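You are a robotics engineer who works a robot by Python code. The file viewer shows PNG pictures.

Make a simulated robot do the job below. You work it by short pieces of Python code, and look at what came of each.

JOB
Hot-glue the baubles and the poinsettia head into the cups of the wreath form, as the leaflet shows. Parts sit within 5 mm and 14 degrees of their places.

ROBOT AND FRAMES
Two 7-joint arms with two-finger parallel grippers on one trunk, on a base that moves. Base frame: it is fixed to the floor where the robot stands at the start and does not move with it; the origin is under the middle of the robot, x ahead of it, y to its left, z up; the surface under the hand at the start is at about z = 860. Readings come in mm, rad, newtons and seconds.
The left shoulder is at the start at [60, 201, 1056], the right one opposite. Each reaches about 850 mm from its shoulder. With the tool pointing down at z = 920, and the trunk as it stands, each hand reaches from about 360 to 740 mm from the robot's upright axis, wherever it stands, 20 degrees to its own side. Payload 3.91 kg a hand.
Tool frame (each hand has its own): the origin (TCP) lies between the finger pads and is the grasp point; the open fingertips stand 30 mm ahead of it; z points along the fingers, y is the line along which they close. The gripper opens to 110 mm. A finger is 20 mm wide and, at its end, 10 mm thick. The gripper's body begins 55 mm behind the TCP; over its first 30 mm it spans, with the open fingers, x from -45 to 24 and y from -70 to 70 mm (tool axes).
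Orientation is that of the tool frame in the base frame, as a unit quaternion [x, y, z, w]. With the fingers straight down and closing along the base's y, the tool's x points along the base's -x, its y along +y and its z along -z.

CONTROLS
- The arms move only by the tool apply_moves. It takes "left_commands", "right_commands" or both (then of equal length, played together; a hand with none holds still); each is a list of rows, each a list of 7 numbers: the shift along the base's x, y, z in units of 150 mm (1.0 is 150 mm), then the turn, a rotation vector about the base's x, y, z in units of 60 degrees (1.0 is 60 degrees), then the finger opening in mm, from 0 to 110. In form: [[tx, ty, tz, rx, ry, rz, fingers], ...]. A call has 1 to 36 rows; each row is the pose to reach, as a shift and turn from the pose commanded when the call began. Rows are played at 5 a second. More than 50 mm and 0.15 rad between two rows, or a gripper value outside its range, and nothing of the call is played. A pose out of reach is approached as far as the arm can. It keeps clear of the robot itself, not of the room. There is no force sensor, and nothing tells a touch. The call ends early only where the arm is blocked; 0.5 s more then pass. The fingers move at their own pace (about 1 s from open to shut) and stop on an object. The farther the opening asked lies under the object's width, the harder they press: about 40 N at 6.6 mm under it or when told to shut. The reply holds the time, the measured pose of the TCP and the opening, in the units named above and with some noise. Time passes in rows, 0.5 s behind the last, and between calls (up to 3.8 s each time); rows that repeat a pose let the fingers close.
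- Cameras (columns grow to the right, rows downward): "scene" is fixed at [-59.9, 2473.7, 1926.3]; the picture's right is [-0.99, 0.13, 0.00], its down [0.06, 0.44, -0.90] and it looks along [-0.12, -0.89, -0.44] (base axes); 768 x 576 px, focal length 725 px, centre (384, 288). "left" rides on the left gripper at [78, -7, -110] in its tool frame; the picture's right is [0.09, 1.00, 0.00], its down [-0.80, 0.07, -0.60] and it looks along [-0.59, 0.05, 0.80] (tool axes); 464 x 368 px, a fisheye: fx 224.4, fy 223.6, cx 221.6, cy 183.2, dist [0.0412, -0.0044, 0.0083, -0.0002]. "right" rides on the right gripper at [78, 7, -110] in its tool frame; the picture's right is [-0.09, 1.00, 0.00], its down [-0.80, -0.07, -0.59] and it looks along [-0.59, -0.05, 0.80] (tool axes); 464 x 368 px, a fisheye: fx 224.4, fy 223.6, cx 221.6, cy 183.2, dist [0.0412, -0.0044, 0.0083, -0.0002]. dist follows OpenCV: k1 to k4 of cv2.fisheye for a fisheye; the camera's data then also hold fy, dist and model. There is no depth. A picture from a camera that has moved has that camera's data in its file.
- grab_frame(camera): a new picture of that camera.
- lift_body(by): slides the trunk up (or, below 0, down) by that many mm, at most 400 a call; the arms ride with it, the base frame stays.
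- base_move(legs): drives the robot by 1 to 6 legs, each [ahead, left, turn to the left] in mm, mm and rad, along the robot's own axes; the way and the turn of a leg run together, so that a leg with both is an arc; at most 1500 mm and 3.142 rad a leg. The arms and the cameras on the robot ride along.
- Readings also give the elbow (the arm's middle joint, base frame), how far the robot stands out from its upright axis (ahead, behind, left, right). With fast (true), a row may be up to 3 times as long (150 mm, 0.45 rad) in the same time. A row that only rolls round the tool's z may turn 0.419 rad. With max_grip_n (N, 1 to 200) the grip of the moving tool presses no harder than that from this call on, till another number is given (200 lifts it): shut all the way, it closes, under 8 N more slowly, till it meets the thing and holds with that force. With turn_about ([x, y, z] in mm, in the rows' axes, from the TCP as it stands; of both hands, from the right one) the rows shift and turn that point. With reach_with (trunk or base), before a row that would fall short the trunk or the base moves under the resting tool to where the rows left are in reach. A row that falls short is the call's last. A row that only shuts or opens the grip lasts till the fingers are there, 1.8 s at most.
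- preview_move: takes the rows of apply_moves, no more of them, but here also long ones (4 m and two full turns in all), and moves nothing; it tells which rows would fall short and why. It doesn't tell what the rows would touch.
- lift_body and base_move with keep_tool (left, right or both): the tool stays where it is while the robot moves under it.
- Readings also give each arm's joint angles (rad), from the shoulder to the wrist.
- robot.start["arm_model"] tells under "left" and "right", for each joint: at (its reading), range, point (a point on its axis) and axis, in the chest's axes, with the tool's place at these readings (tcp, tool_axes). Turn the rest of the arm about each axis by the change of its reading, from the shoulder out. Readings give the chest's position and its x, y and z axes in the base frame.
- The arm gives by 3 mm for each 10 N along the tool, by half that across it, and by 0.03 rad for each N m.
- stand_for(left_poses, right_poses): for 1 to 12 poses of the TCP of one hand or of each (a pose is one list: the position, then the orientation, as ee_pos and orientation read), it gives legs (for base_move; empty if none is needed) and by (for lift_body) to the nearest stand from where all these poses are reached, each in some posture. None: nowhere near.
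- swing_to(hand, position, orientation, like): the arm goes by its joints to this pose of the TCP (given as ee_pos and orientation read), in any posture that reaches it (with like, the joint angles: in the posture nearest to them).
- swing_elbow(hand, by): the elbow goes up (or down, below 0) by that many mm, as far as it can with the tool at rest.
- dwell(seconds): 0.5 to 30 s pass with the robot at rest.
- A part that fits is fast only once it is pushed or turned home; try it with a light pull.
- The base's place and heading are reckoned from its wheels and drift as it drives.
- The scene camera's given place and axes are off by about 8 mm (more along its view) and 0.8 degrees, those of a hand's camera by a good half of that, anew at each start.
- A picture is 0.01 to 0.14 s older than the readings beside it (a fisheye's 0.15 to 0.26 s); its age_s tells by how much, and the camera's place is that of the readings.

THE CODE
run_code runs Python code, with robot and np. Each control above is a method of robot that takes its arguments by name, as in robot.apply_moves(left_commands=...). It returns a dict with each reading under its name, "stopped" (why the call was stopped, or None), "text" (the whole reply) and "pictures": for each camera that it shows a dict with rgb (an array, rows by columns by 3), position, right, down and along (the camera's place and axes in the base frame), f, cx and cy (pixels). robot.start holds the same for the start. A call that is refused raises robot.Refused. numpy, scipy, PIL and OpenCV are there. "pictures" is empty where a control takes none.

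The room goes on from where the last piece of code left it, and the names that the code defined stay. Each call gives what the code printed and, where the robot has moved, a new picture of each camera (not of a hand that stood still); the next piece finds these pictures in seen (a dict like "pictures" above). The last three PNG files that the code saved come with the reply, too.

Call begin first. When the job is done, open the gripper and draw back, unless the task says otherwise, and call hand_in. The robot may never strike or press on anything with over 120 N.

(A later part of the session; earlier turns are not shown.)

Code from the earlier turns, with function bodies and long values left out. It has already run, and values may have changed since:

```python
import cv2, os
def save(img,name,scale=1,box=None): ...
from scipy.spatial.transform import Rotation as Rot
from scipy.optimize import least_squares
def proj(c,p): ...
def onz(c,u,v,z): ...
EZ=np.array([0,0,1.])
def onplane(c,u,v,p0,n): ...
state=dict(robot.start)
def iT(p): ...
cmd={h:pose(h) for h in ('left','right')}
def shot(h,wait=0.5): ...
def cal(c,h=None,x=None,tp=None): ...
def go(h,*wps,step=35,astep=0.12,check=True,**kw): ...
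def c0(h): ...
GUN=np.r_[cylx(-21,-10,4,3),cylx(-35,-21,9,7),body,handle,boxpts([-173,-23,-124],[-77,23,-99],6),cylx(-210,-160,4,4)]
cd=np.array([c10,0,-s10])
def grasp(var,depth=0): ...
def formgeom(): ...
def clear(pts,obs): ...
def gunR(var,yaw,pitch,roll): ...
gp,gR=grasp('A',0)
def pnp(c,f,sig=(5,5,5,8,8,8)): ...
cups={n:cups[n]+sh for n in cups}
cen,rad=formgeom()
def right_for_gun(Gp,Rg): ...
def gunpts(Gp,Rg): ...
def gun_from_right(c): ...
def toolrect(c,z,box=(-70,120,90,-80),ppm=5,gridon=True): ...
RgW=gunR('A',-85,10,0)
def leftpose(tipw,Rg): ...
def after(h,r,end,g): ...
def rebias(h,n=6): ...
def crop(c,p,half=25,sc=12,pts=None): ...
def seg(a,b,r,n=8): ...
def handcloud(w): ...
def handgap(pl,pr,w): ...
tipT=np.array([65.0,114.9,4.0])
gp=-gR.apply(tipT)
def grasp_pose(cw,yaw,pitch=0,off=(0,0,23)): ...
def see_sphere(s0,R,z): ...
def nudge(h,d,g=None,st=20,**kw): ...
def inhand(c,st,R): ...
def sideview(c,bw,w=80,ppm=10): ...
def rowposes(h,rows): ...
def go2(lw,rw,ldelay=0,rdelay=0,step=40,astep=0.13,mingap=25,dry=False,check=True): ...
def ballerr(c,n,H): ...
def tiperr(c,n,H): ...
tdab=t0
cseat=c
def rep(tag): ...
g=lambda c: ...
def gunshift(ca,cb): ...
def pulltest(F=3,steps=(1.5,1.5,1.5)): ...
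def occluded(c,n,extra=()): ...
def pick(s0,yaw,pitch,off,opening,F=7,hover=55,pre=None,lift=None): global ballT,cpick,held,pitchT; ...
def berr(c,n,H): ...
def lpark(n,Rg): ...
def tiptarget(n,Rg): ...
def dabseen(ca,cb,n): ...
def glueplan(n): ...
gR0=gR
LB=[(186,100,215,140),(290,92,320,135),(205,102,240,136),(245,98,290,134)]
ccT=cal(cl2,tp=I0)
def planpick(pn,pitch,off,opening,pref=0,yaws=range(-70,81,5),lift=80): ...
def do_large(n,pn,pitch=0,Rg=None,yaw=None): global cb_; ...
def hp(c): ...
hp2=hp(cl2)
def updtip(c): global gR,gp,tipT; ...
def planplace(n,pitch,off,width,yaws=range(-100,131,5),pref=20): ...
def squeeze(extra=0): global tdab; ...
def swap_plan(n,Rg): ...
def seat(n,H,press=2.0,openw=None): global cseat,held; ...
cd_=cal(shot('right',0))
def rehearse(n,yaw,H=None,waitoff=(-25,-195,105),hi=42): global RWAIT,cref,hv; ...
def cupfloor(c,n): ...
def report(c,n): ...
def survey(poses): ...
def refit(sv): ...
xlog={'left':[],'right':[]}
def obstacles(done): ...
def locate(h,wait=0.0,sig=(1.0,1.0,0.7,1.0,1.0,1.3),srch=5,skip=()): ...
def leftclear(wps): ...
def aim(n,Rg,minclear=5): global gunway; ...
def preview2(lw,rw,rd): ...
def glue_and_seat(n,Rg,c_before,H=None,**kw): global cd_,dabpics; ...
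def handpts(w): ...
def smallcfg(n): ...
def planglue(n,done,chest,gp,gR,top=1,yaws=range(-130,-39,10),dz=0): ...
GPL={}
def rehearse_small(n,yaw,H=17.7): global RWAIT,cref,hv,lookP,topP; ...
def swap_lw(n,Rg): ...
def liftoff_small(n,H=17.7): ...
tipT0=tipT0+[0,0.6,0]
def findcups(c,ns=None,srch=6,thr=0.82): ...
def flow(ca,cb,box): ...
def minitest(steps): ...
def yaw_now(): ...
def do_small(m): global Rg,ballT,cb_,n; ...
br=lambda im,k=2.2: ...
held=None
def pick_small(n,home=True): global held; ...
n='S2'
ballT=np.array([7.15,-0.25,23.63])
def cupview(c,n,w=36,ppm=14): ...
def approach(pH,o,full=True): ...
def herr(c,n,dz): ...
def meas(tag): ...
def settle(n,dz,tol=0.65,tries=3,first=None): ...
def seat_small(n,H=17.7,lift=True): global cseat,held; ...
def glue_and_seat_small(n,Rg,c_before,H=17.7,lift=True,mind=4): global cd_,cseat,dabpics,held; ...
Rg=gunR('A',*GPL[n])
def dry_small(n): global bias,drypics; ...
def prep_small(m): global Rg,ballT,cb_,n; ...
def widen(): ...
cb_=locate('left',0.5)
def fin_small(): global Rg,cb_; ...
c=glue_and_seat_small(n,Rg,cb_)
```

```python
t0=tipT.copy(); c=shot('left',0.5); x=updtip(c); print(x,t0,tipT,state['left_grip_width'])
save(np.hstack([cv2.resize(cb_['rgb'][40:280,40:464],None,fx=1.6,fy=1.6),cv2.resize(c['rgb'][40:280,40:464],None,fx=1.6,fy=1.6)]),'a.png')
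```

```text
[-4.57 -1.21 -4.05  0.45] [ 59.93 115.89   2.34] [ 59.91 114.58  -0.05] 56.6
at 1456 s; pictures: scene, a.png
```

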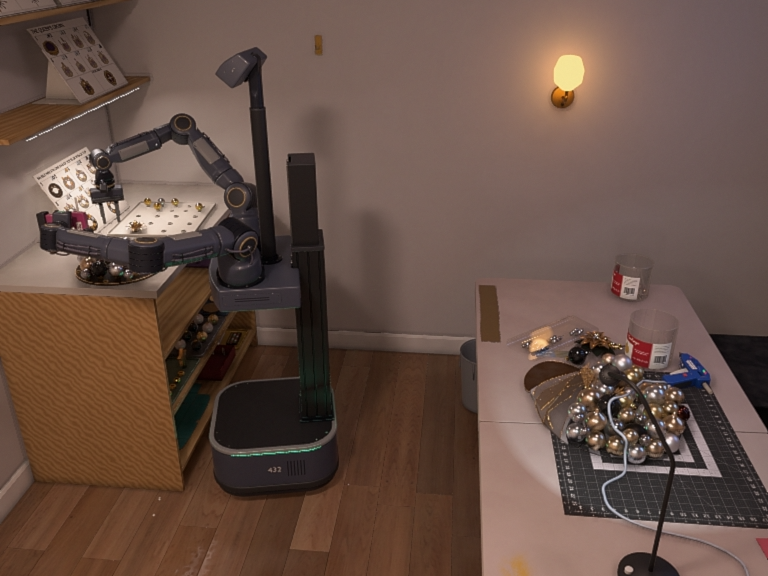

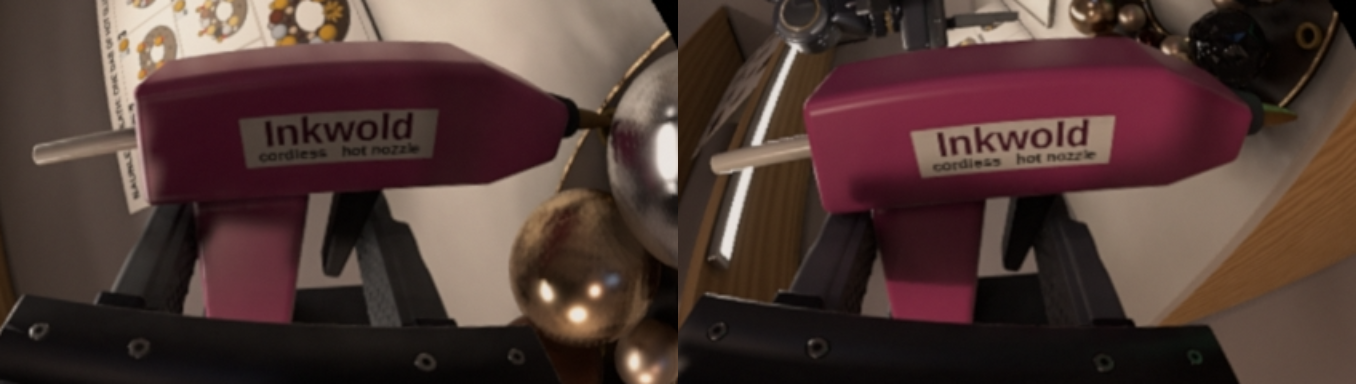

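```python
ims=[ccT]+dabpics+[c]
for im in ims:
    print(updtip(im),tipT)
print(LB, tipT0, gR0.as_matrix(), cd)
def pan(im): 
    a=cv2.resize(br(im['rgb'][50:260,50:450]) if False else np.clip((im['rgb'][50:260,50:450]/255.)**0.65*255,0,255).astype(np.uint8),None,fx=1.7,fy=1.7,interpolation=cv2.INTER_CUBIC)
    for xg in range(0,a.shape[1],68): cv2.line(a,(xg,0),(xg,8),(0,255,255),1)
    for yg in range(0,a.shape[0],68): cv2.line(a,(0,yg),(a.shape[1],yg),(0,120,120),1)
    return a
save(np.vstack([np.hstack([pan(ims[0]),pan(ims[1])]),np.hstack([pan(ims[2]),pan(ims[3])]),np.hstack([pan(ims[4]),pan(ims[4])*0])]),'a.png')
```

```text
[0. 0. 0. 0.] [ 65.  115.5   4. ]
[-3.11 -0.7  -1.66  1.7 ] [ 59.93 115.89   2.34]
[-2.84  1.12 -1.77  1.  ] [ 61.   117.27   2.23]
[-2.94 -0.33 -1.7   1.24] [ 60.62 115.96   2.3 ]
[-4.57 -1.21 -4.05  0.45] [ 59.91 114.58  -0.05]
[(186, 100, 215, 140), (290, 92, 320, 135), (205, 102, 240, 136), (245, 98, 290, 134)] [ 65.  115.5   4. ] [[ 0.17  0.98  0.  ]
 [ 0.    0.    1.  ]
 [ 0.98 -0.17 -0.  ]] [ 0.98  0.   -0.17]
at 1456 s; pictures: a.png
```

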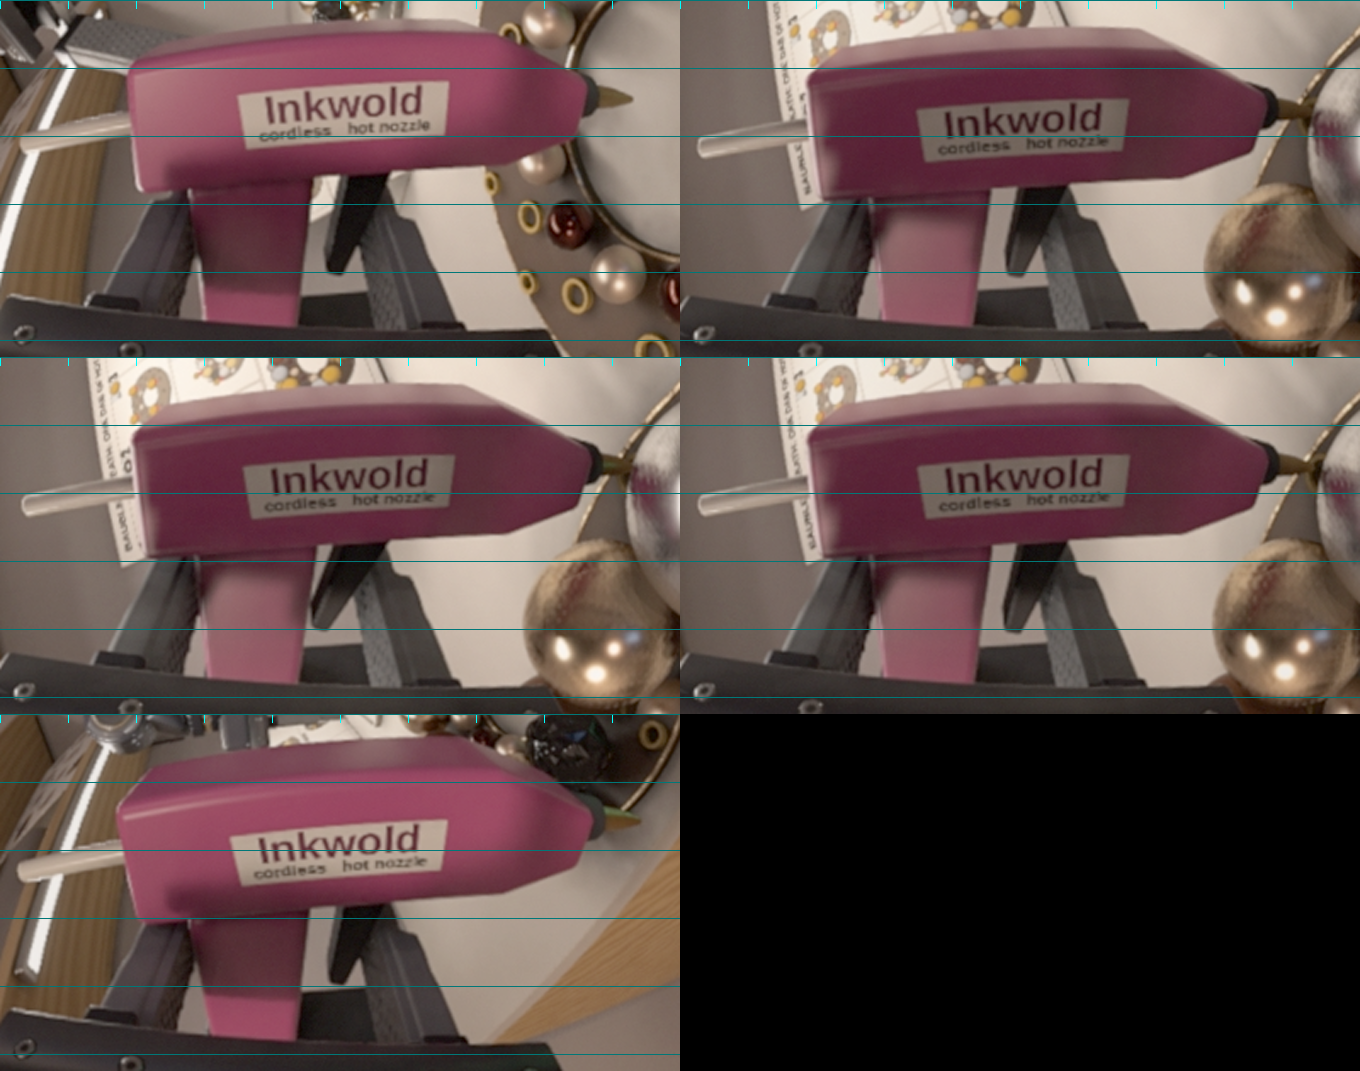

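```python
cnow=c
def zoom(im,u,half=12,sc=14):
    x0,y0=int(u[0])-half,int(u[1])-half
    a=np.clip((im['rgb'][y0:y0+2*half,x0:x0+2*half]/255.)**0.65*255,0,255).astype(np.uint8); a=cv2.resize(a,None,fx=sc,fy=sc,interpolation=cv2.INTER_CUBIC)
    v=(np.array(u)-[x0,y0]+.5)*sc-.5; cv2.drawMarker(a,(int(v[0]),int(v[1])),(0,255,255),cv2.MARKER_CROSS,9,1); return a
pp=lambda x,y:np.array([(x+.5)/1.7-.5+50,(y+.5)/1.7-.5+50])
print(proj(ccT,tipT0),pp(633,98))
ref={'tip':proj(ccT,tipT0),'stick':pp(25,145),'trig':pp(336,270)}
now={'tip':pp(641,106),'stick':pp(22,158),'trig':pp(340,266)}
save(np.vstack([np.hstack([zoom(ccT,ref[k]) for k in ref]),np.hstack([zoom(cnow,now[k]) for k in ref])]),'a.png')
print(ccT['position'],ccT['tp'][0])
```

```text
[422.27 108.15] [422.15 107.44]
[ 74.76  -3.67 -98.14] [0. 0. 0.]
at 1456 s; pictures: a.png
```

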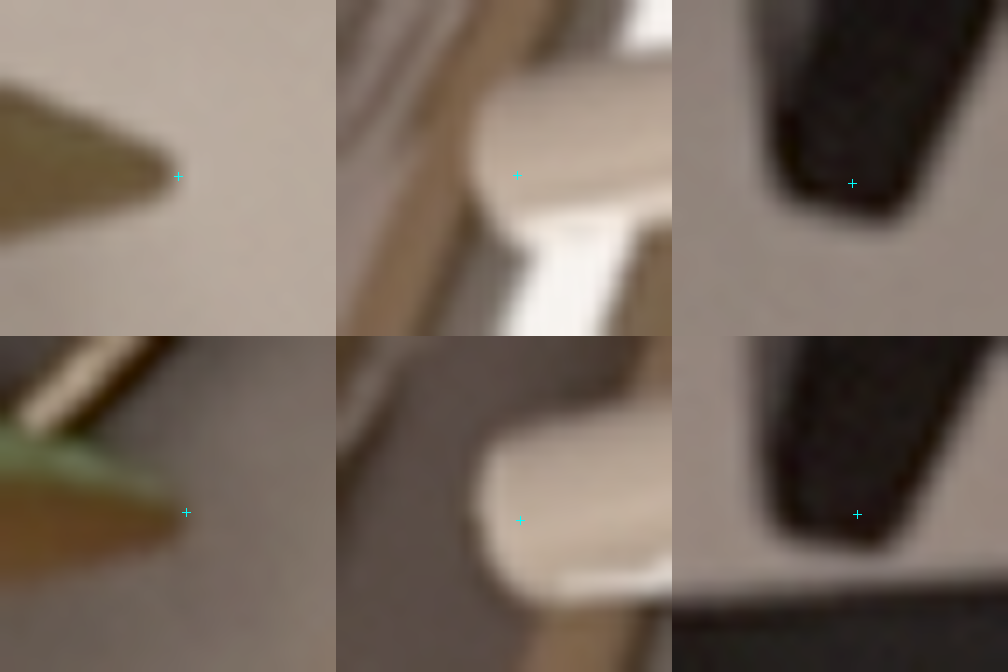

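```python
from scipy.ndimage import map_coordinates, gaussian_filter
UU,VV=np.meshgrid(np.arange(188,318,1.0),np.arange(94,142,1.0))
poly=np.array([pp(238,95)+[-3,-3],pp(448,81)+[3,-3],pp(444,137)+[3,3],pp(246,149)+[-3,3]],np.float32)
ins=np.array([cv2.pointPolygonTest(poly,(float(u),float(v)),False)>0 for u,v in zip(UU.ravel(),VV.ravel())])
LU=np.c_[UU.ravel()[ins],VV.ravel()[ins]]; LP=np.array([onplane(ccT,u,v,[0,0,-12],EZ) for u,v in LU])
stick0=onplane(ccT,*(ref['stick']+[0,-0.8]),[0,0,4],EZ); trig0=onplane(ccT,*ref['trig'],[0,0,4],EZ); print(stick0,trig0)
def tf6(x,P_): return Rot.from_rotvec(x[3:6]/100).apply(P_)+x[:3]
def fit6(c,x0,extra=None):
    h=hp(c); x=np.array(x0,float)
    for sg in (2.0,1.0,0.5):
        a=map_coordinates(gaussian_filter(hp2,sg),LU[:,::-1].T,order=1); hh=gaussian_filter(h,sg); a=(a-a.mean())/a.std()
        def f(x):
            uv=proj(ccT,tf6(x,LP)); b=map_coordinates(hh,uv[:,::-1].T,order=3 if sg<1 else 1,prefilter=False) if False else map_coordinates(hh,uv[:,::-1].T,order=1); b=(b-b.mean())/b.std()
            r=[(a-b)*0.8,[x[3]/1.5]]
            for P_,u,s in (extra or []): r.append((proj(ccT,tf6(x,P_))-u)/s)
            return np.concatenate(r)
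        s=least_squares(f,x,diff_step=None,x_scale=1,jac=lambda x:np.array([(f(x+0.05*e)-f(x-0.05*e))/0.1 for e in np.eye(6)]).T); x=s.x
    return x,np.sqrt(np.mean(s.fun[:len(a)]**2))/0.8
for nm,im,x0 in (('before',cb_,[-3,-0.7,-1.7,0,0,1.7]),('now',cnow,[-4.5,-1.2,-2,0,5,0.5])):
    x,e=fit6(im,x0); print(nm,x,e,'tip',tf6(x,tipT0),proj(ccT,tf6(x,tipT0)),'stick',proj(ccT,tf6(x,stick0)),'trig',proj(ccT,tf6(x,trig0)))
print(now)
x,e=fit6(cnow,x,[(tipT0,now['tip'],0.5),(stick0,now['stick']+[0.3,-0.8],0.7)]); print(x,e,tf6(x,tipT0))
```

```text
[ 26.46 -87.37   4.  ] [-17.9   21.58   4.  ]
before [-2.37 -0.79  1.08  0.78  5.99  1.64] 0.18074423595064412 tip [ 60.87 115.75   2.14] [422.03 115.72] stick [ 63.15 136.45] trig [244.74 208.86]
now [-2.93 -0.28  2.61  0.69 14.49 -1.82] 0.17679730769755364 tip [ 64.11 114.02  -2.18] [427.27 112.82] stick [ 63.55 142.36] trig [246.23 205.08]
{'tip': array([426.85, 112.15]), 'stick': array([ 62.74, 142.74]), 'trig': array([249.79, 206.26])}
[-2.89 -0.35  2.62  0.93 14.62 -1.75] 0.17697644585736222 [ 64.08 114.    -1.98]
at 1456 s; pictures: none, as the robot has not moved
```

```python
X6=x.copy()
for im in dabpics:
    x,e=fit6(im,[-2.4,-0.8,1.1,0.8,6,1.6]); print(x,round(e,2),tf6(x,tipT0))
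print(GUN.min(0),GUN.max(0), len(GUN)); print(RgW.as_euler('xyz',degrees=True), state['left_joint angles'])
print(np.array(xlog['right'][-5:]))
```

```text
[-2.37 -0.79  1.08  0.78  5.99  1.64] 0.18 [ 60.87 115.75   2.14]
[-2.15  1.05  1.05  0.83  5.99  0.9 ] 0.19 [ 61.97 117.11   2.15]
[-2.19 -0.49  0.91  0.89  5.87  1.23] 0.18 [ 61.53 115.78   2.16]
[-210.  -23. -124.] [-10.  23.  21.] 2532
[-90.  80.  95.] [0.747, 1.152, 1.314, 1.248, -0.068, 1.07, 0.002]
[[-0.98 -0.06  0.47  0.11  0.25 -0.43  0.    7.  ]
 [-1.78  0.24  0.25  0.44  0.36 -0.9   1.    8.  ]
 [-0.36  0.14 -0.45  0.    0.14 -0.69  0.    7.  ]
 [-0.91  0.17  0.63  0.11  0.25 -0.48  0.    7.  ]
 [-1.28  0.18 -0.75 -0.01  0.4  -1.31  1.    8.  ]]
at 1456 s; pictures: none, as the robot has not moved
```

```python
RZMIX=0.5
def updtip(c):
    global tipT,gp,gR,X6
    x,e=fit6(c,X6); assert e<0.45,e; X6=x.copy()
    y=x.copy(); y[5]=(1-RZMIX)*x[5]+RZMIX*1.2
    tipT=tf6(y,tipT0); gR=gR0*Rot.from_rotvec(x[3:]/100).inv(); gp=-gR.apply(tipT)
    return x
def squeeze(extra=0):
    global tdab
    tdab=state['time_s']; out=[]
    go('left',(None,None,0),(None,None,0),max_grip_n=40,check=False); w=state['left_grip_width']; out.append(shot('left',0))
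    go('left',(cmd['left'][0]+[0,0,1],None,0),(cmd['left'][0]+[0,0,3],None,0),max_grip_n=4,check=False)
    if state['left_grip_width']<55.9:
        print(' trigger slow',state['left_grip_width']); go('left',(None,None,0),max_grip_n=3,check=False)
    out.append(shot('left',0))
    go('left',(cmd['left'][0]+[0,0,0.5],None,0),max_grip_n=7,check=False)
    return w,state['left_grip_width'],out
def widen():
    lw=swap_lw(n,Rg); rw=[topP,(lookP[0],None,None,26),(None,None),(None,None)]
    for i in range(4):
        k,gaps=go2(lw,rw,rdelay=7,step=48,dry=True)
        if gaps.min()>66: return i
        nudge('right',[0,-25,0])
    return i
def glue_and_seat_small(n,Rg,c_before,H=17.7,lift=True,mind=4):
    global dabpics,cd_,held,cseat
    o=rad[n]; lw=swap_lw(n,Rg); rw=[topP,(lookP[0],None,None,26),(None,None),(None,None)]
    for rd in range(0,8):
        k,gaps=go2(lw,rw,rdelay=rd,step=48,dry=True)
        if gaps.min()>64: break
    assert gaps.min()>55,gaps
    t=preview2(lw,rw,rd); assert 'every row is in reach' in t,t
    w1,w2,ims=squeeze(0); dabpics=[c_before]+ims
    go2(lw,rw,rdelay=rd,step=48,check=False)
    cd_=locate('right',0); b0,b1=cupfloor(cref,n),cupfloor(cd_,n); print(' squeeze',w1,w2,'rd',rd,'gap',gaps.min(),'cup floor',np.round(b0,2),np.round(b1,2))
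    if b1[0]-b0[0]<mind: raise RuntimeError('no dab seen')
    c=seat_small(n,H,lift)
    print(' gun',fit6(dabpics[0],X6)[0],fit6(dabpics[1],X6)[0],fit6(shot('left',0),X6)[0],state['left_grip_width'])
    return c
print(updtip(shot('left',0)),tipT)
print(smallcfg('S8'))
e=prep_small('S8')
```

```text
[-2.92 -0.29  2.61  0.72 14.51 -1.81] [ 62.39 115.01  -2.03]
('s5', np.float64(43.64974831584945), 12, array([-5.8,  0. , 24. ]))
 pick 5 8.0 [ 1.12  0.91  0.87  0.48 -0.78  1.5  -0.87]
 seen [ 0.64 -0.47  0.  ] 0.12 72
 before close [-5.86 -0.12 24.04] 0 0.12 72
 closed 30.7 [-5.92 -0.27 23.29] 0.18 43
 in hand (array([-5.37, -0.27, 23.67]), np.float64(0.1640237217404099), 43) 30.7
 high 5 [-1.16  3.13 -1.82] 0.47
 look 5 [1.06 1.55 0.57] 0.47 ['P', 'S7', 'S8']
 direct [-0.   -0.13  0.  ] 0.87 [ 0.06 -0.11  0.  ] 0.86
  at 6.7 1 [-0.05  1.48 -0.05] 43.1
  at 6.7 2 [ 0.26 -0.01  0.58] 43.8
 dry 1.3 [-0.07  0.28  0.65] (array([-5.14,  0.85, 23.67]), np.float64(0.3323351240877397), 43)
at 1489 s; pictures: scene, right, left, a.png
```

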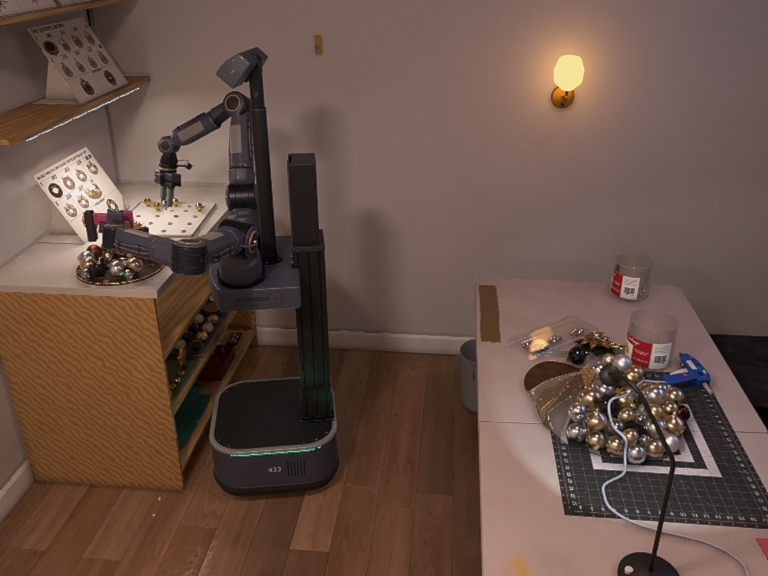

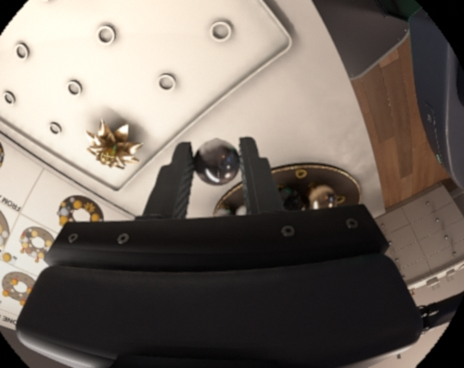

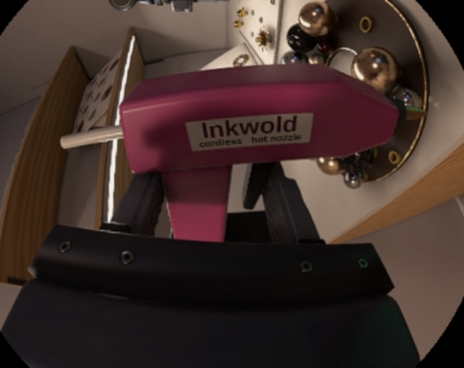

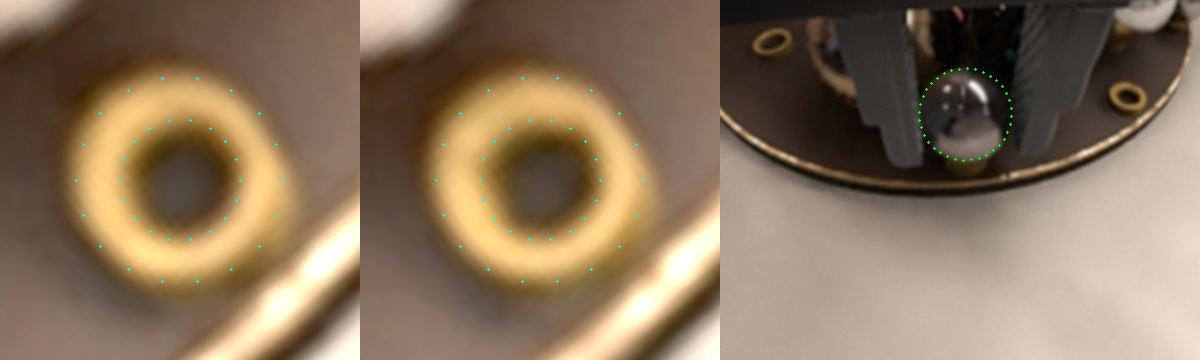

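```python
c=drypics[2]; print(c['f_'],c['x'])
b=c['tp'][0]+c['tp'][1].apply(ballT)
im=sideview(c,b,60,10); im=np.clip((im/255.)**0.6*255,0,255).astype(np.uint8)
save(np.hstack([im,cv2.resize(np.clip((cupview(c,'S8',40,15)/255.)*255,0,255).astype(np.uint8),(600,600))]),'a.png'); print(b-cups['S8'])
c=cal(shot('right')); print(inhand(c,ballT,held),ballT)
```

```text
{'S7': array([135.25, 171.22])} [-0.6   0.79 -0.25  0.05  0.06  0.06]
[-0.05  0.19 19.65]
(array([-5.48, -0.32, 23.67]), np.float64(0.11522691550781516), 43) [-5.63 -0.2  23.67]
at 1489 s; pictures: scene, a.png
```

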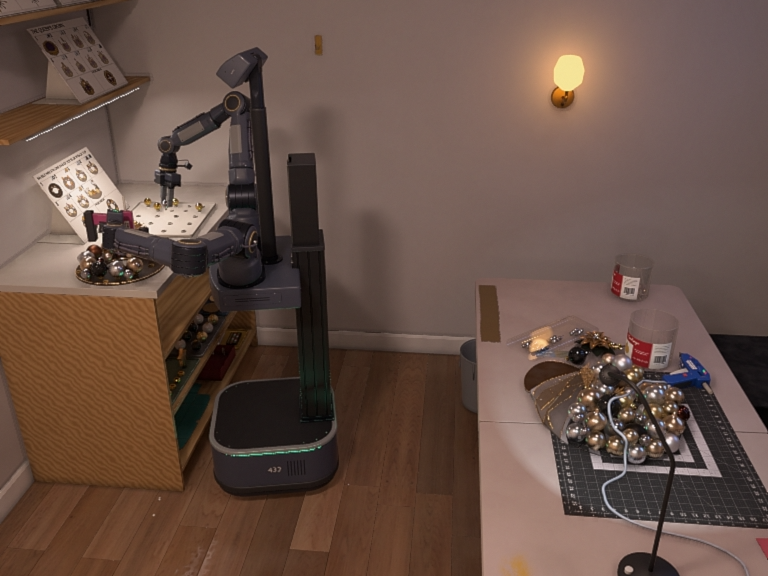

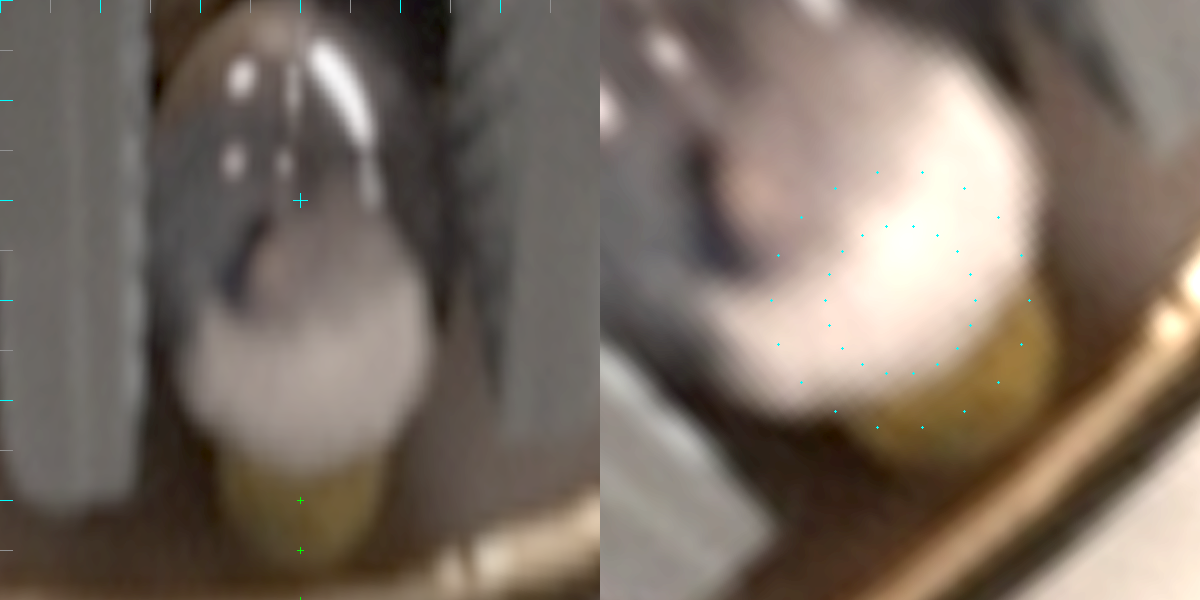

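```python
Rg=gunR('A',*GPL[n]); cb_=aim(n,Rg); print('widen',widen())
cb_=locate('left',0.5); print(cb_['tp'][0]+cb_['tp'][1].apply(tipT)-tiptarget(n,Rg))
tipw=cb_['tp'][0]+cb_['tp'][1].apply(tf6(X6,tipT0))
im=crop(cb_,cups[n],25,14,[cups[n],tipw])[0]; save(np.clip((im/255.)**0.6*255,0,255).astype(np.uint8),'a.png')
```

```text
gun path clear 14.0
 tip 25 0 [0.08 1.18 2.55] 0 [0. 0. 0.] [-3.02 -0.52  2.66  0.64 15.03 -0.97]
 tip 6 1 [ 0.47 -0.28 -0.85] 0.11 [ 0.76 -0.22  0.24] 
 tip 0 1 [-0.01 -0.55 -0.03] 0.16 [0.84 0.72 0.03] 
widen 1
[ 0.06 -0.58  0.05]
at 1498 s; pictures: scene, right, left, a.png
```

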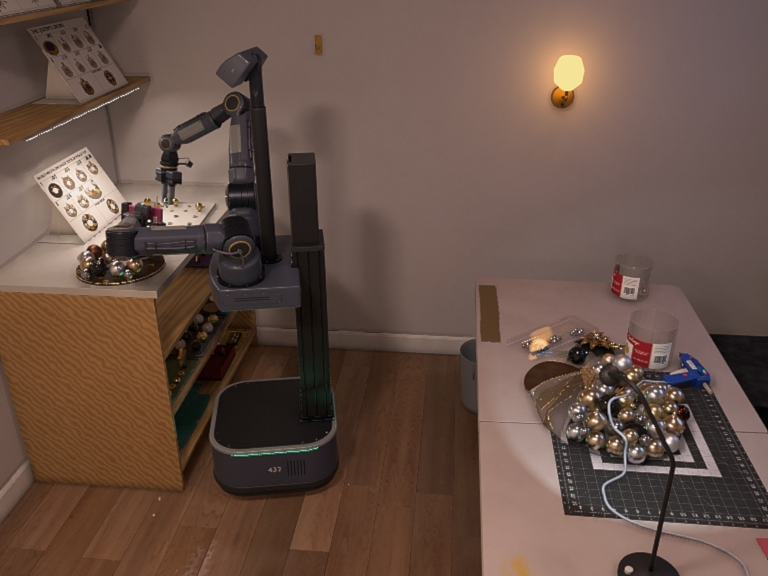

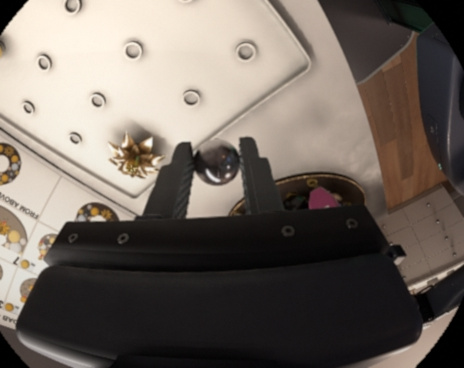

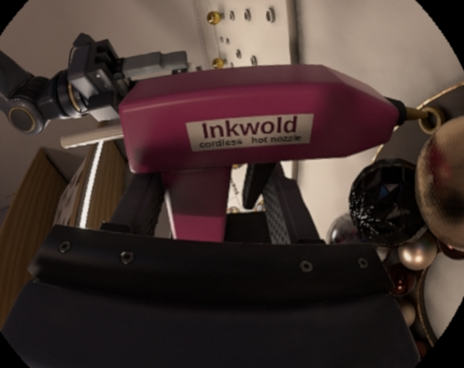

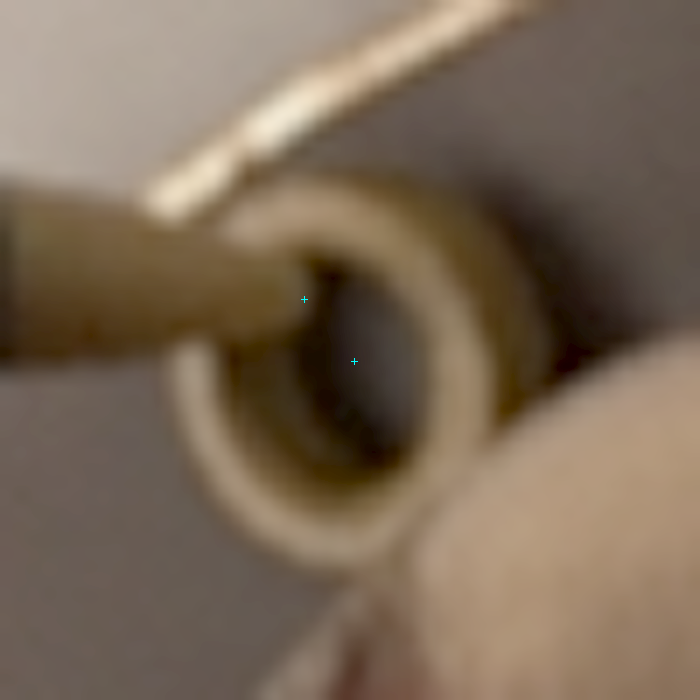

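```python
c=glue_and_seat_small(n,Rg,cb_); report(c,n)
```

```text
squeeze 52.7 56.8 rd 3 gap 74.0 cup floor [19.94  0.87] [28.56  0.86]
 look 4 [-0.01  3.01  1.41] 5.9
  at 6.7 2 [ 0.79 -1.03 -0.27] 6.9
  at 6.7 2 [-0.17 -0.57 -0.04] 7.6
 seated at 8.7 1 [-0.44  0.04 -0.51] inhand (array([-5.3 ,  0.76, 23.67]), np.float64(0.32240723398709825), 43) [-5.63 -0.2  23.67]
 released 13.5
 final offset [-0.68 -0.38] 0.21 72 | form 4 [ 0.06  1.15 -0.58]
 gun [-3.04 -0.51  2.63  0.59 14.96 -0.98] [-2.84  1.51  2.66  0.28 14.98 -2.01] [-3.17 -0.36  2.84  0.15 15.37 -0.9 ] 56.8
at 1515 s; pictures: scene, right, left, a.png
```

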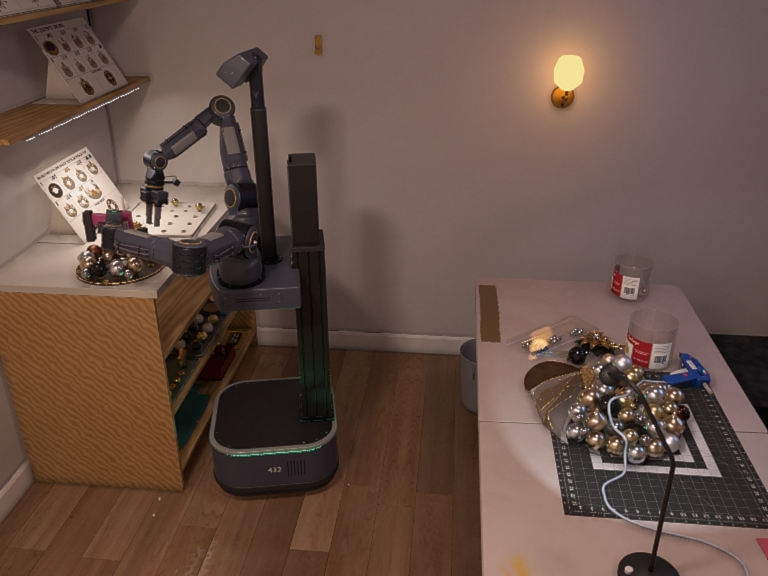

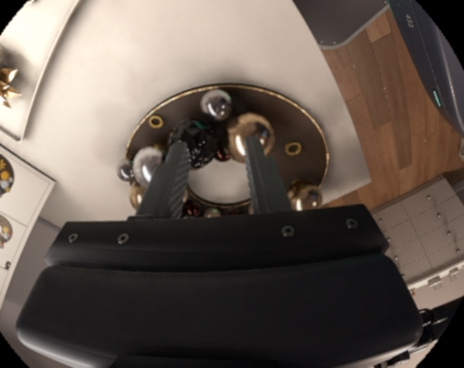

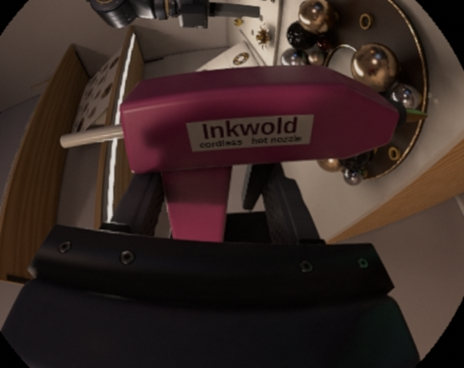

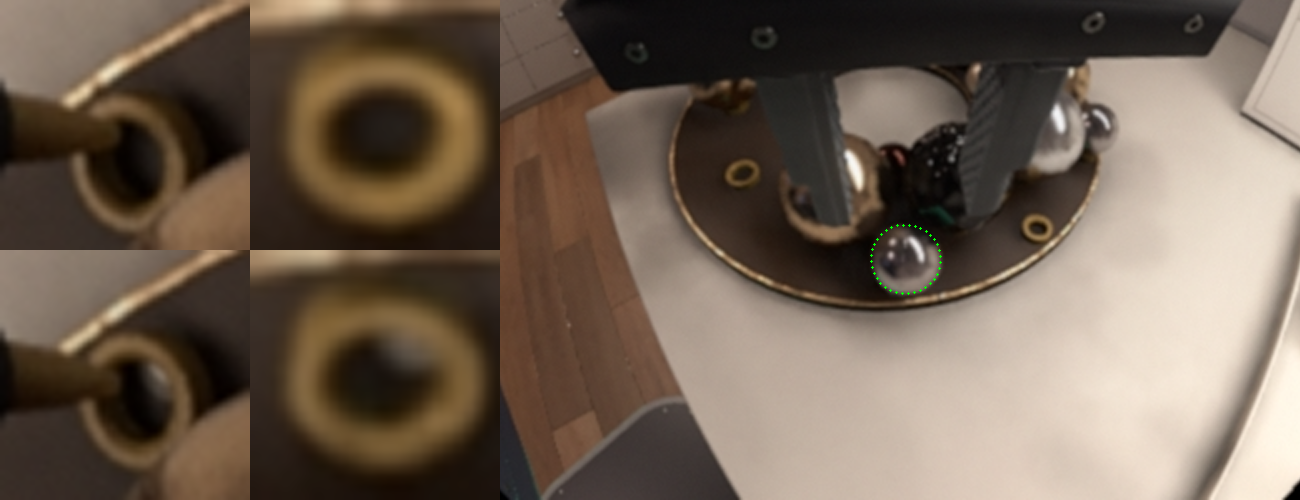

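```python
def updtip(c):
    global tipT,gp,gR,X6
    x,e=fit6(c,X6); assert e<0.45,e; X6=x.copy()
    y=x.copy(); y[5]=x[5]-0.8; y[0]+=0.2
    tipT=tf6(y,tipT0); gR=gR0*Rot.from_rotvec(x[3:]/100).inv(); gp=-gR.apply(tipT)
    return x
import types
fs=[k for k,v in globals().items() if isinstance(v,types.FunctionType)]; print(fs)
```

```text
['save', 'least_squares', 'camR', 'ray', 'proj', 'onz', 'tri', 'onplane', 'upd', 'pose', 'RT', 'mkrows', 'go', 'prev', 'T', 'iT', 'grab', 'fl', 'br', 'rect', 'grabn', 'leafview', 'viewpose', 'top', 'grid', 'mount', 'ringfind', 'setcam', 'camfrom', 'ba', 'after', 'shot', 'toolpose', 'cal', 'unpack', 'vcam', 'res', 'circ', 'topT', 'map_coordinates', 'gaussian_filter1d', 'fingermask', 'silh', 'edgerays', 'fitsphere', 'overlay', 'gg', 'pp', 'GP', 'rodr', 'fk', 'ik', 'c0', 'boxpts', 'cylx', 'handpts', 'grasp', 'formgeom', 'obstacles', 'clear', 'gunR', 'planglue', 'findcups', 'pnp', 'f', 'right_for_gun', 'gunpts', 'gun_from_right', 'toolrect', 'leftpose', 'rebias', 'crop', 'seg', 'handcloud', 'handgap', 'grasp_pose', 'see_sphere', 'nudge', 'inhand', 'sideview', 'rowposes', 'go2', 'locate', 'ballerr', 'tiperr', 'rep', 'g', 'gunshift', 'updtip', 'squeeze', 'pulltest', 'flow', 'occluded', 'pick', 'planplace', 'berr', 'lpark', 'rehearse', 'tiptarget', 'aim', 'dabseen', 'glue_and_seat', 'report', 'glueplan', 'do_large', 'planpick', 'hp', 'swap_plan', 'seat', 'cupfloor', 'survey', 'refit', 'leftclear', 'preview2', 'smallcfg', 'pick_small', 'rehearse_small', 'glue_and_seat_small', 'swap_lw', 'seat_small', 'liftoff_small', 'minitest', 'yaw_now', 'do_small', 'cupview', 'approach', 'herr', 'meas', 'settle', 'dry_small', 'prep_small', 'fin_small', 'widen', 'pan', 'zoom', 'gaussian_filter', 'tf6', 'fit6']
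at 1515 s; pictures: none, as the robot has not moved
```

```python
updtip(shot('left',0)); print(smallcfg('S1')); e=prep_small('S1')
```

```text
('g1', np.float64(80.69744574519184), 0, array([ 6.5,  0. , 24. ]))
 pick 0 83.3 [ 1.58  0.46  0.87  1.35 -0.62  1.26 -0.67]
 seen [ 0.13 -0.24  0.  ] 0.1 72
 before close [ 6.03 -0.04 23.36] 1 0.11 71
 closed 30.6 [ 5.54 -0.45 23.78] 0.1 42
 in hand (array([ 5.74, -0.32, 23.57]), np.float64(0.10115155100758777), 41) 30.6
 high 9 [ 1.58  3.97 -0.25] 0.29
 look 9 [ 0.43 -0.44 -0.13] 0.32 ['S1']
 direct [-0.25  0.06  0.  ] 0.82 [-0.19  0.12  0.  ] 0.82
  at 6.7 7 [-2.05 -1.22  1.08] 45.1
  at 6.7 7 [-0.65 -0.52 -0.01] 45.8
  at 6.7 7 [0.36 0.52 0.38] 46.5
 dry 1.3 [-0.18  0.32  0.2 ] (array([ 5.74, -0.16, 23.57]), np.float64(0.2232964640119075), 40)
at 1549 s; pictures: scene, right, left, a.png
```

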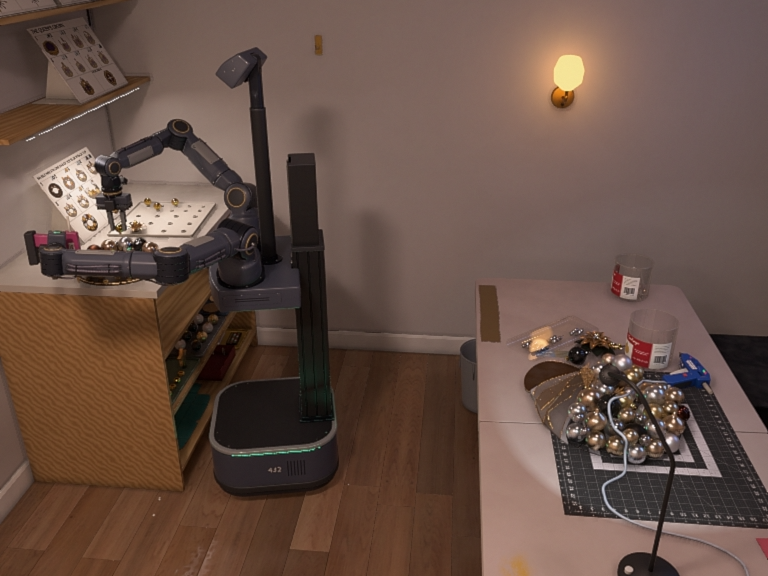

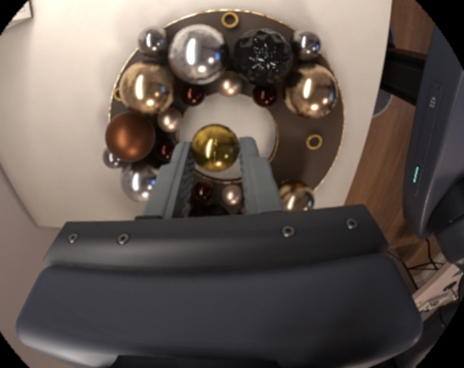

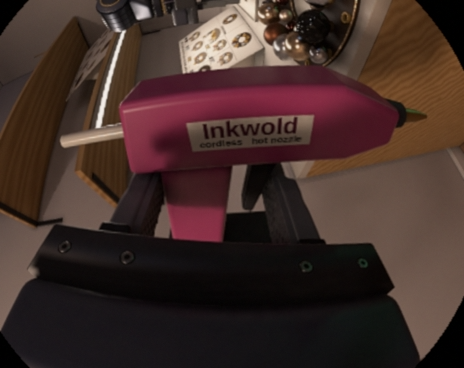

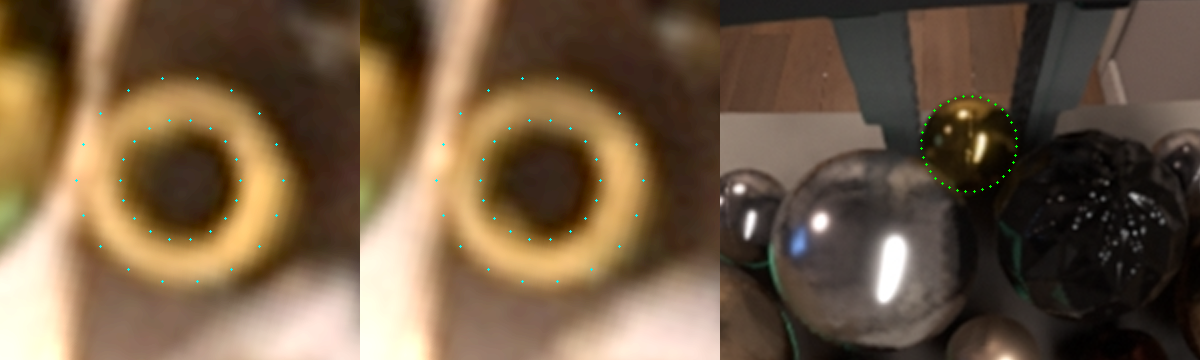

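```python
def aim_only():
    global Rg,cb_
    Rg=gunR('A',*GPL[n]); cb_=aim(n,Rg)
    if widen():
        cb_=locate('left',0.5); e=cb_['tp'][0]+cb_['tp'][1].apply(tipT)-tiptarget(n,Rg); print(' tip after widen',e)
    tipw=cb_['tp'][0]+cb_['tp'][1].apply(tipT); r=8.6 if n[0]=='S' else 11
    im=crop(cb_,cups[n],25,14,[cups[n],tipw]+[cups[n]+r*np.array([np.cos(a),np.sin(a),0]) for a in np.arange(0,6.28,0.52)])[0]; save(np.clip((im/255.)**0.6*255,0,255).astype(np.uint8),'a.png')
aim_only()
```

```text
gun path clear 10.0
 tip 25 5 [1.3  1.97 2.3 ] 0.26 [ 0.52 -0.63  0.56] [-3.4  -0.53  2.89  0.68 15.36 -0.21]
 tip 6 5 [ 0.39 -0.29 -0.78] 0.26 [1.02 0.19 0.41] 
 tip 0 4 [-1.62  0.66 -0.06] 0.31 [ 0.09  0.02 -0.23] 
 tip 0 4 [-0.49 -0.03 -0.36] 0.32 [ 0.58  0.52 -0.17]
at 1556 s; pictures: scene, left, a.png
```

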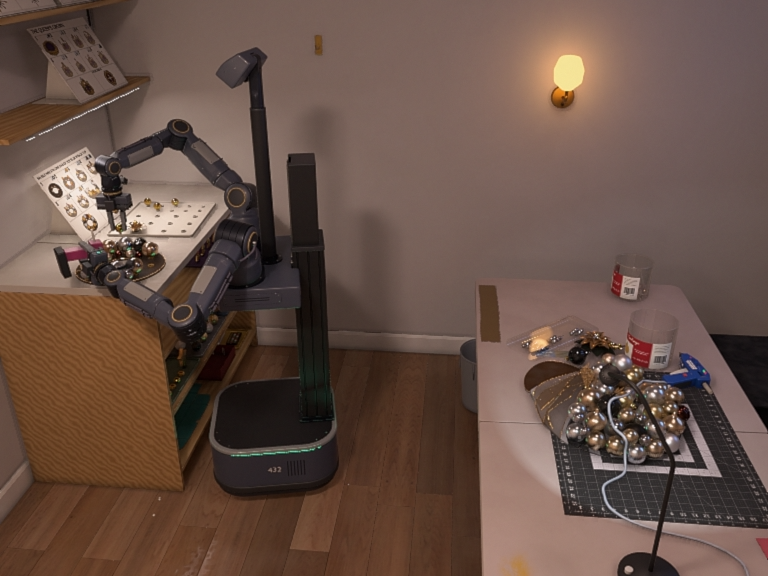

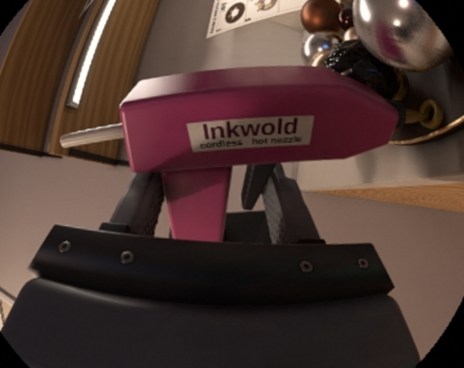

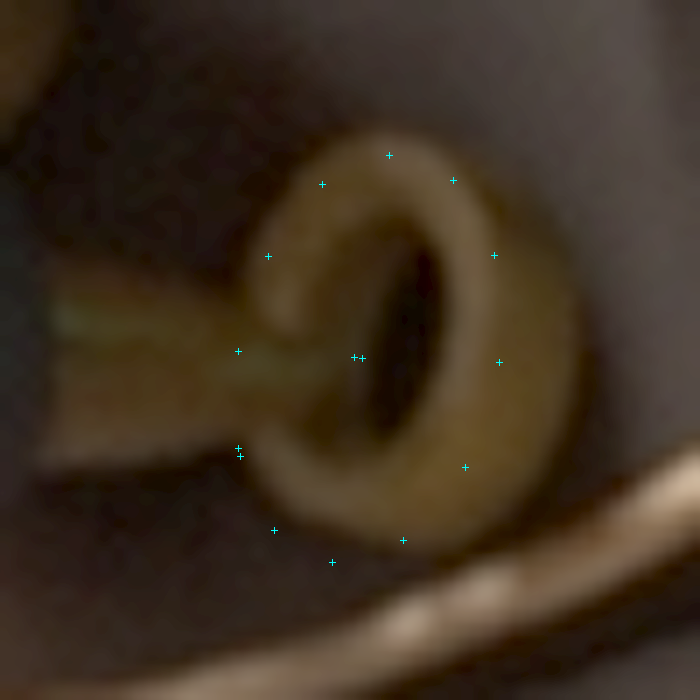

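```python
print([k for k in state if 'elbow' in k or 'chest' in k])
el=np.array(state['left_elbow']); print(el,iT(el),state['left_joint angles'],cmd['left'][0],iT(cmd['left'][0]))
sc=shot('scene',0)
for px in [(155,295),(0,290),(228,222),(183,487)]: print(px,onz(sc,*px,860),iT(onz(sc,*px,860)))
save(cv2.resize(sc['rgb'][180:380,20:320],None,fx=4,fy=4,interpolation=cv2.INTER_CUBIC),'a.png')
```

```text
['left_elbow', 'right_elbow', 'chest position', 'chest axes']
[277.7 558.6 917.3] [147.04 606.24 917.3 ] [1.162, 1.696, 1.41, 1.876, -0.04, 0.162, -0.428] [638.91 195.32 989.64] [579.76 332.02 989.64]
(155, 295) [405.96 272.07 860.  ] [335.6  355.25 860.  ]
(0, 290) [921.77 166.73 860.  ] [861.92 366.8  860.  ]
(228, 222) [ 209.4  -374.27  860.  ] [ 287.12 -318.58  860.  ]
(183, 487) [ 208.95 1221.5   860.  ] [ -66.86 1237.43  860.  ]
at 1556 s; pictures: a.png
```

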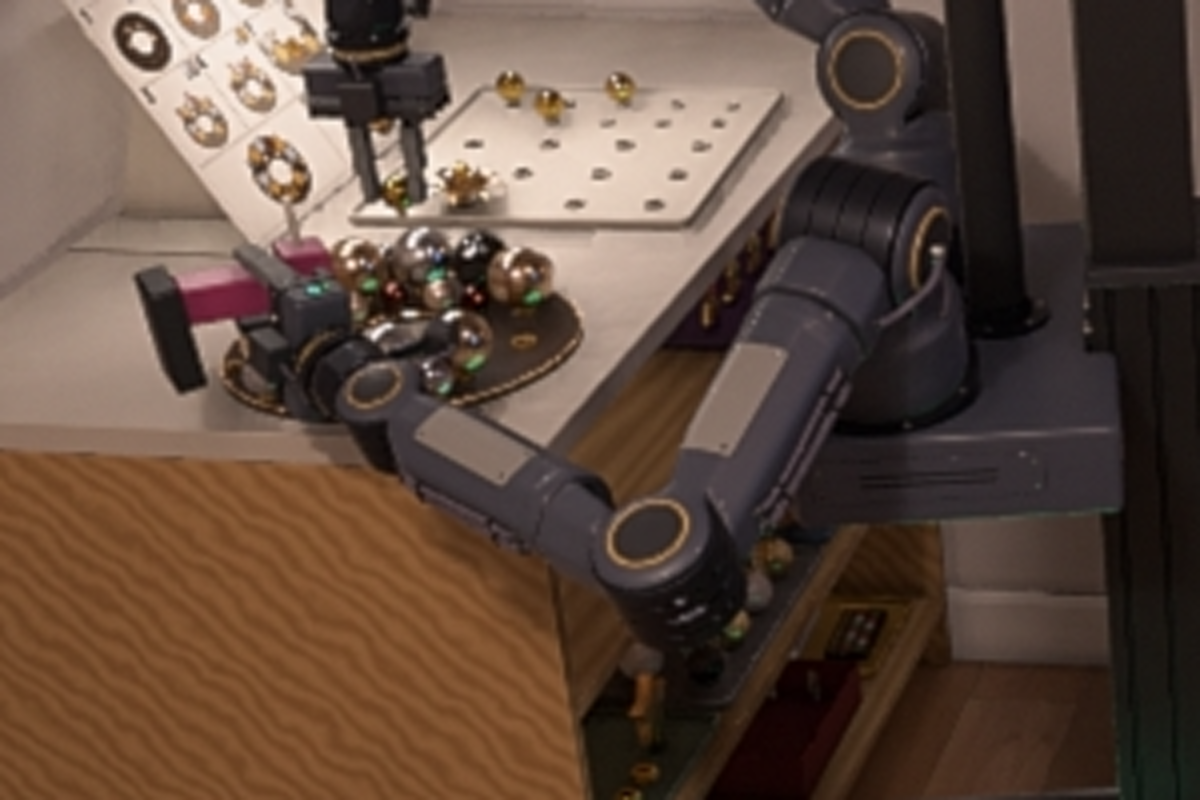

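```python
c=glue_and_seat_small(n,Rg,cb_); report(c,n)
```

```text
squeeze 52.9 57.2 rd 2 gap 67.0 cup floor [5.92 0.82] [49.23  0.83]
 look 9 [ 1.13 -0.22  1.21] 6.0
  at 6.7 7 [-0.19 -1.28 -0.84] 7.1
  at 6.7 7 [-0.05 -0.24 -0.26] 7.8
 seated at 8.9 7 [-0.2   0.29 -0.56] inhand (array([ 5.55, -0.42, 23.57]), np.float64(0.17963572099313208), 38) [ 5.76 -0.2  23.57]
 released 13.6
 final offset [-0.4 -0. ] 0.2 52 | form 8 [ 0.36 -0.95 -0.21]
 gun [-3.39 -0.58  2.85  0.8  15.34 -0.14] [-3.12  1.22  2.82  0.91 15.52 -0.99] [-3.45 -0.72  3.2   1.37 16.34 -0.07] 57.2
at 1573 s; pictures: scene, right, left, a.png
```

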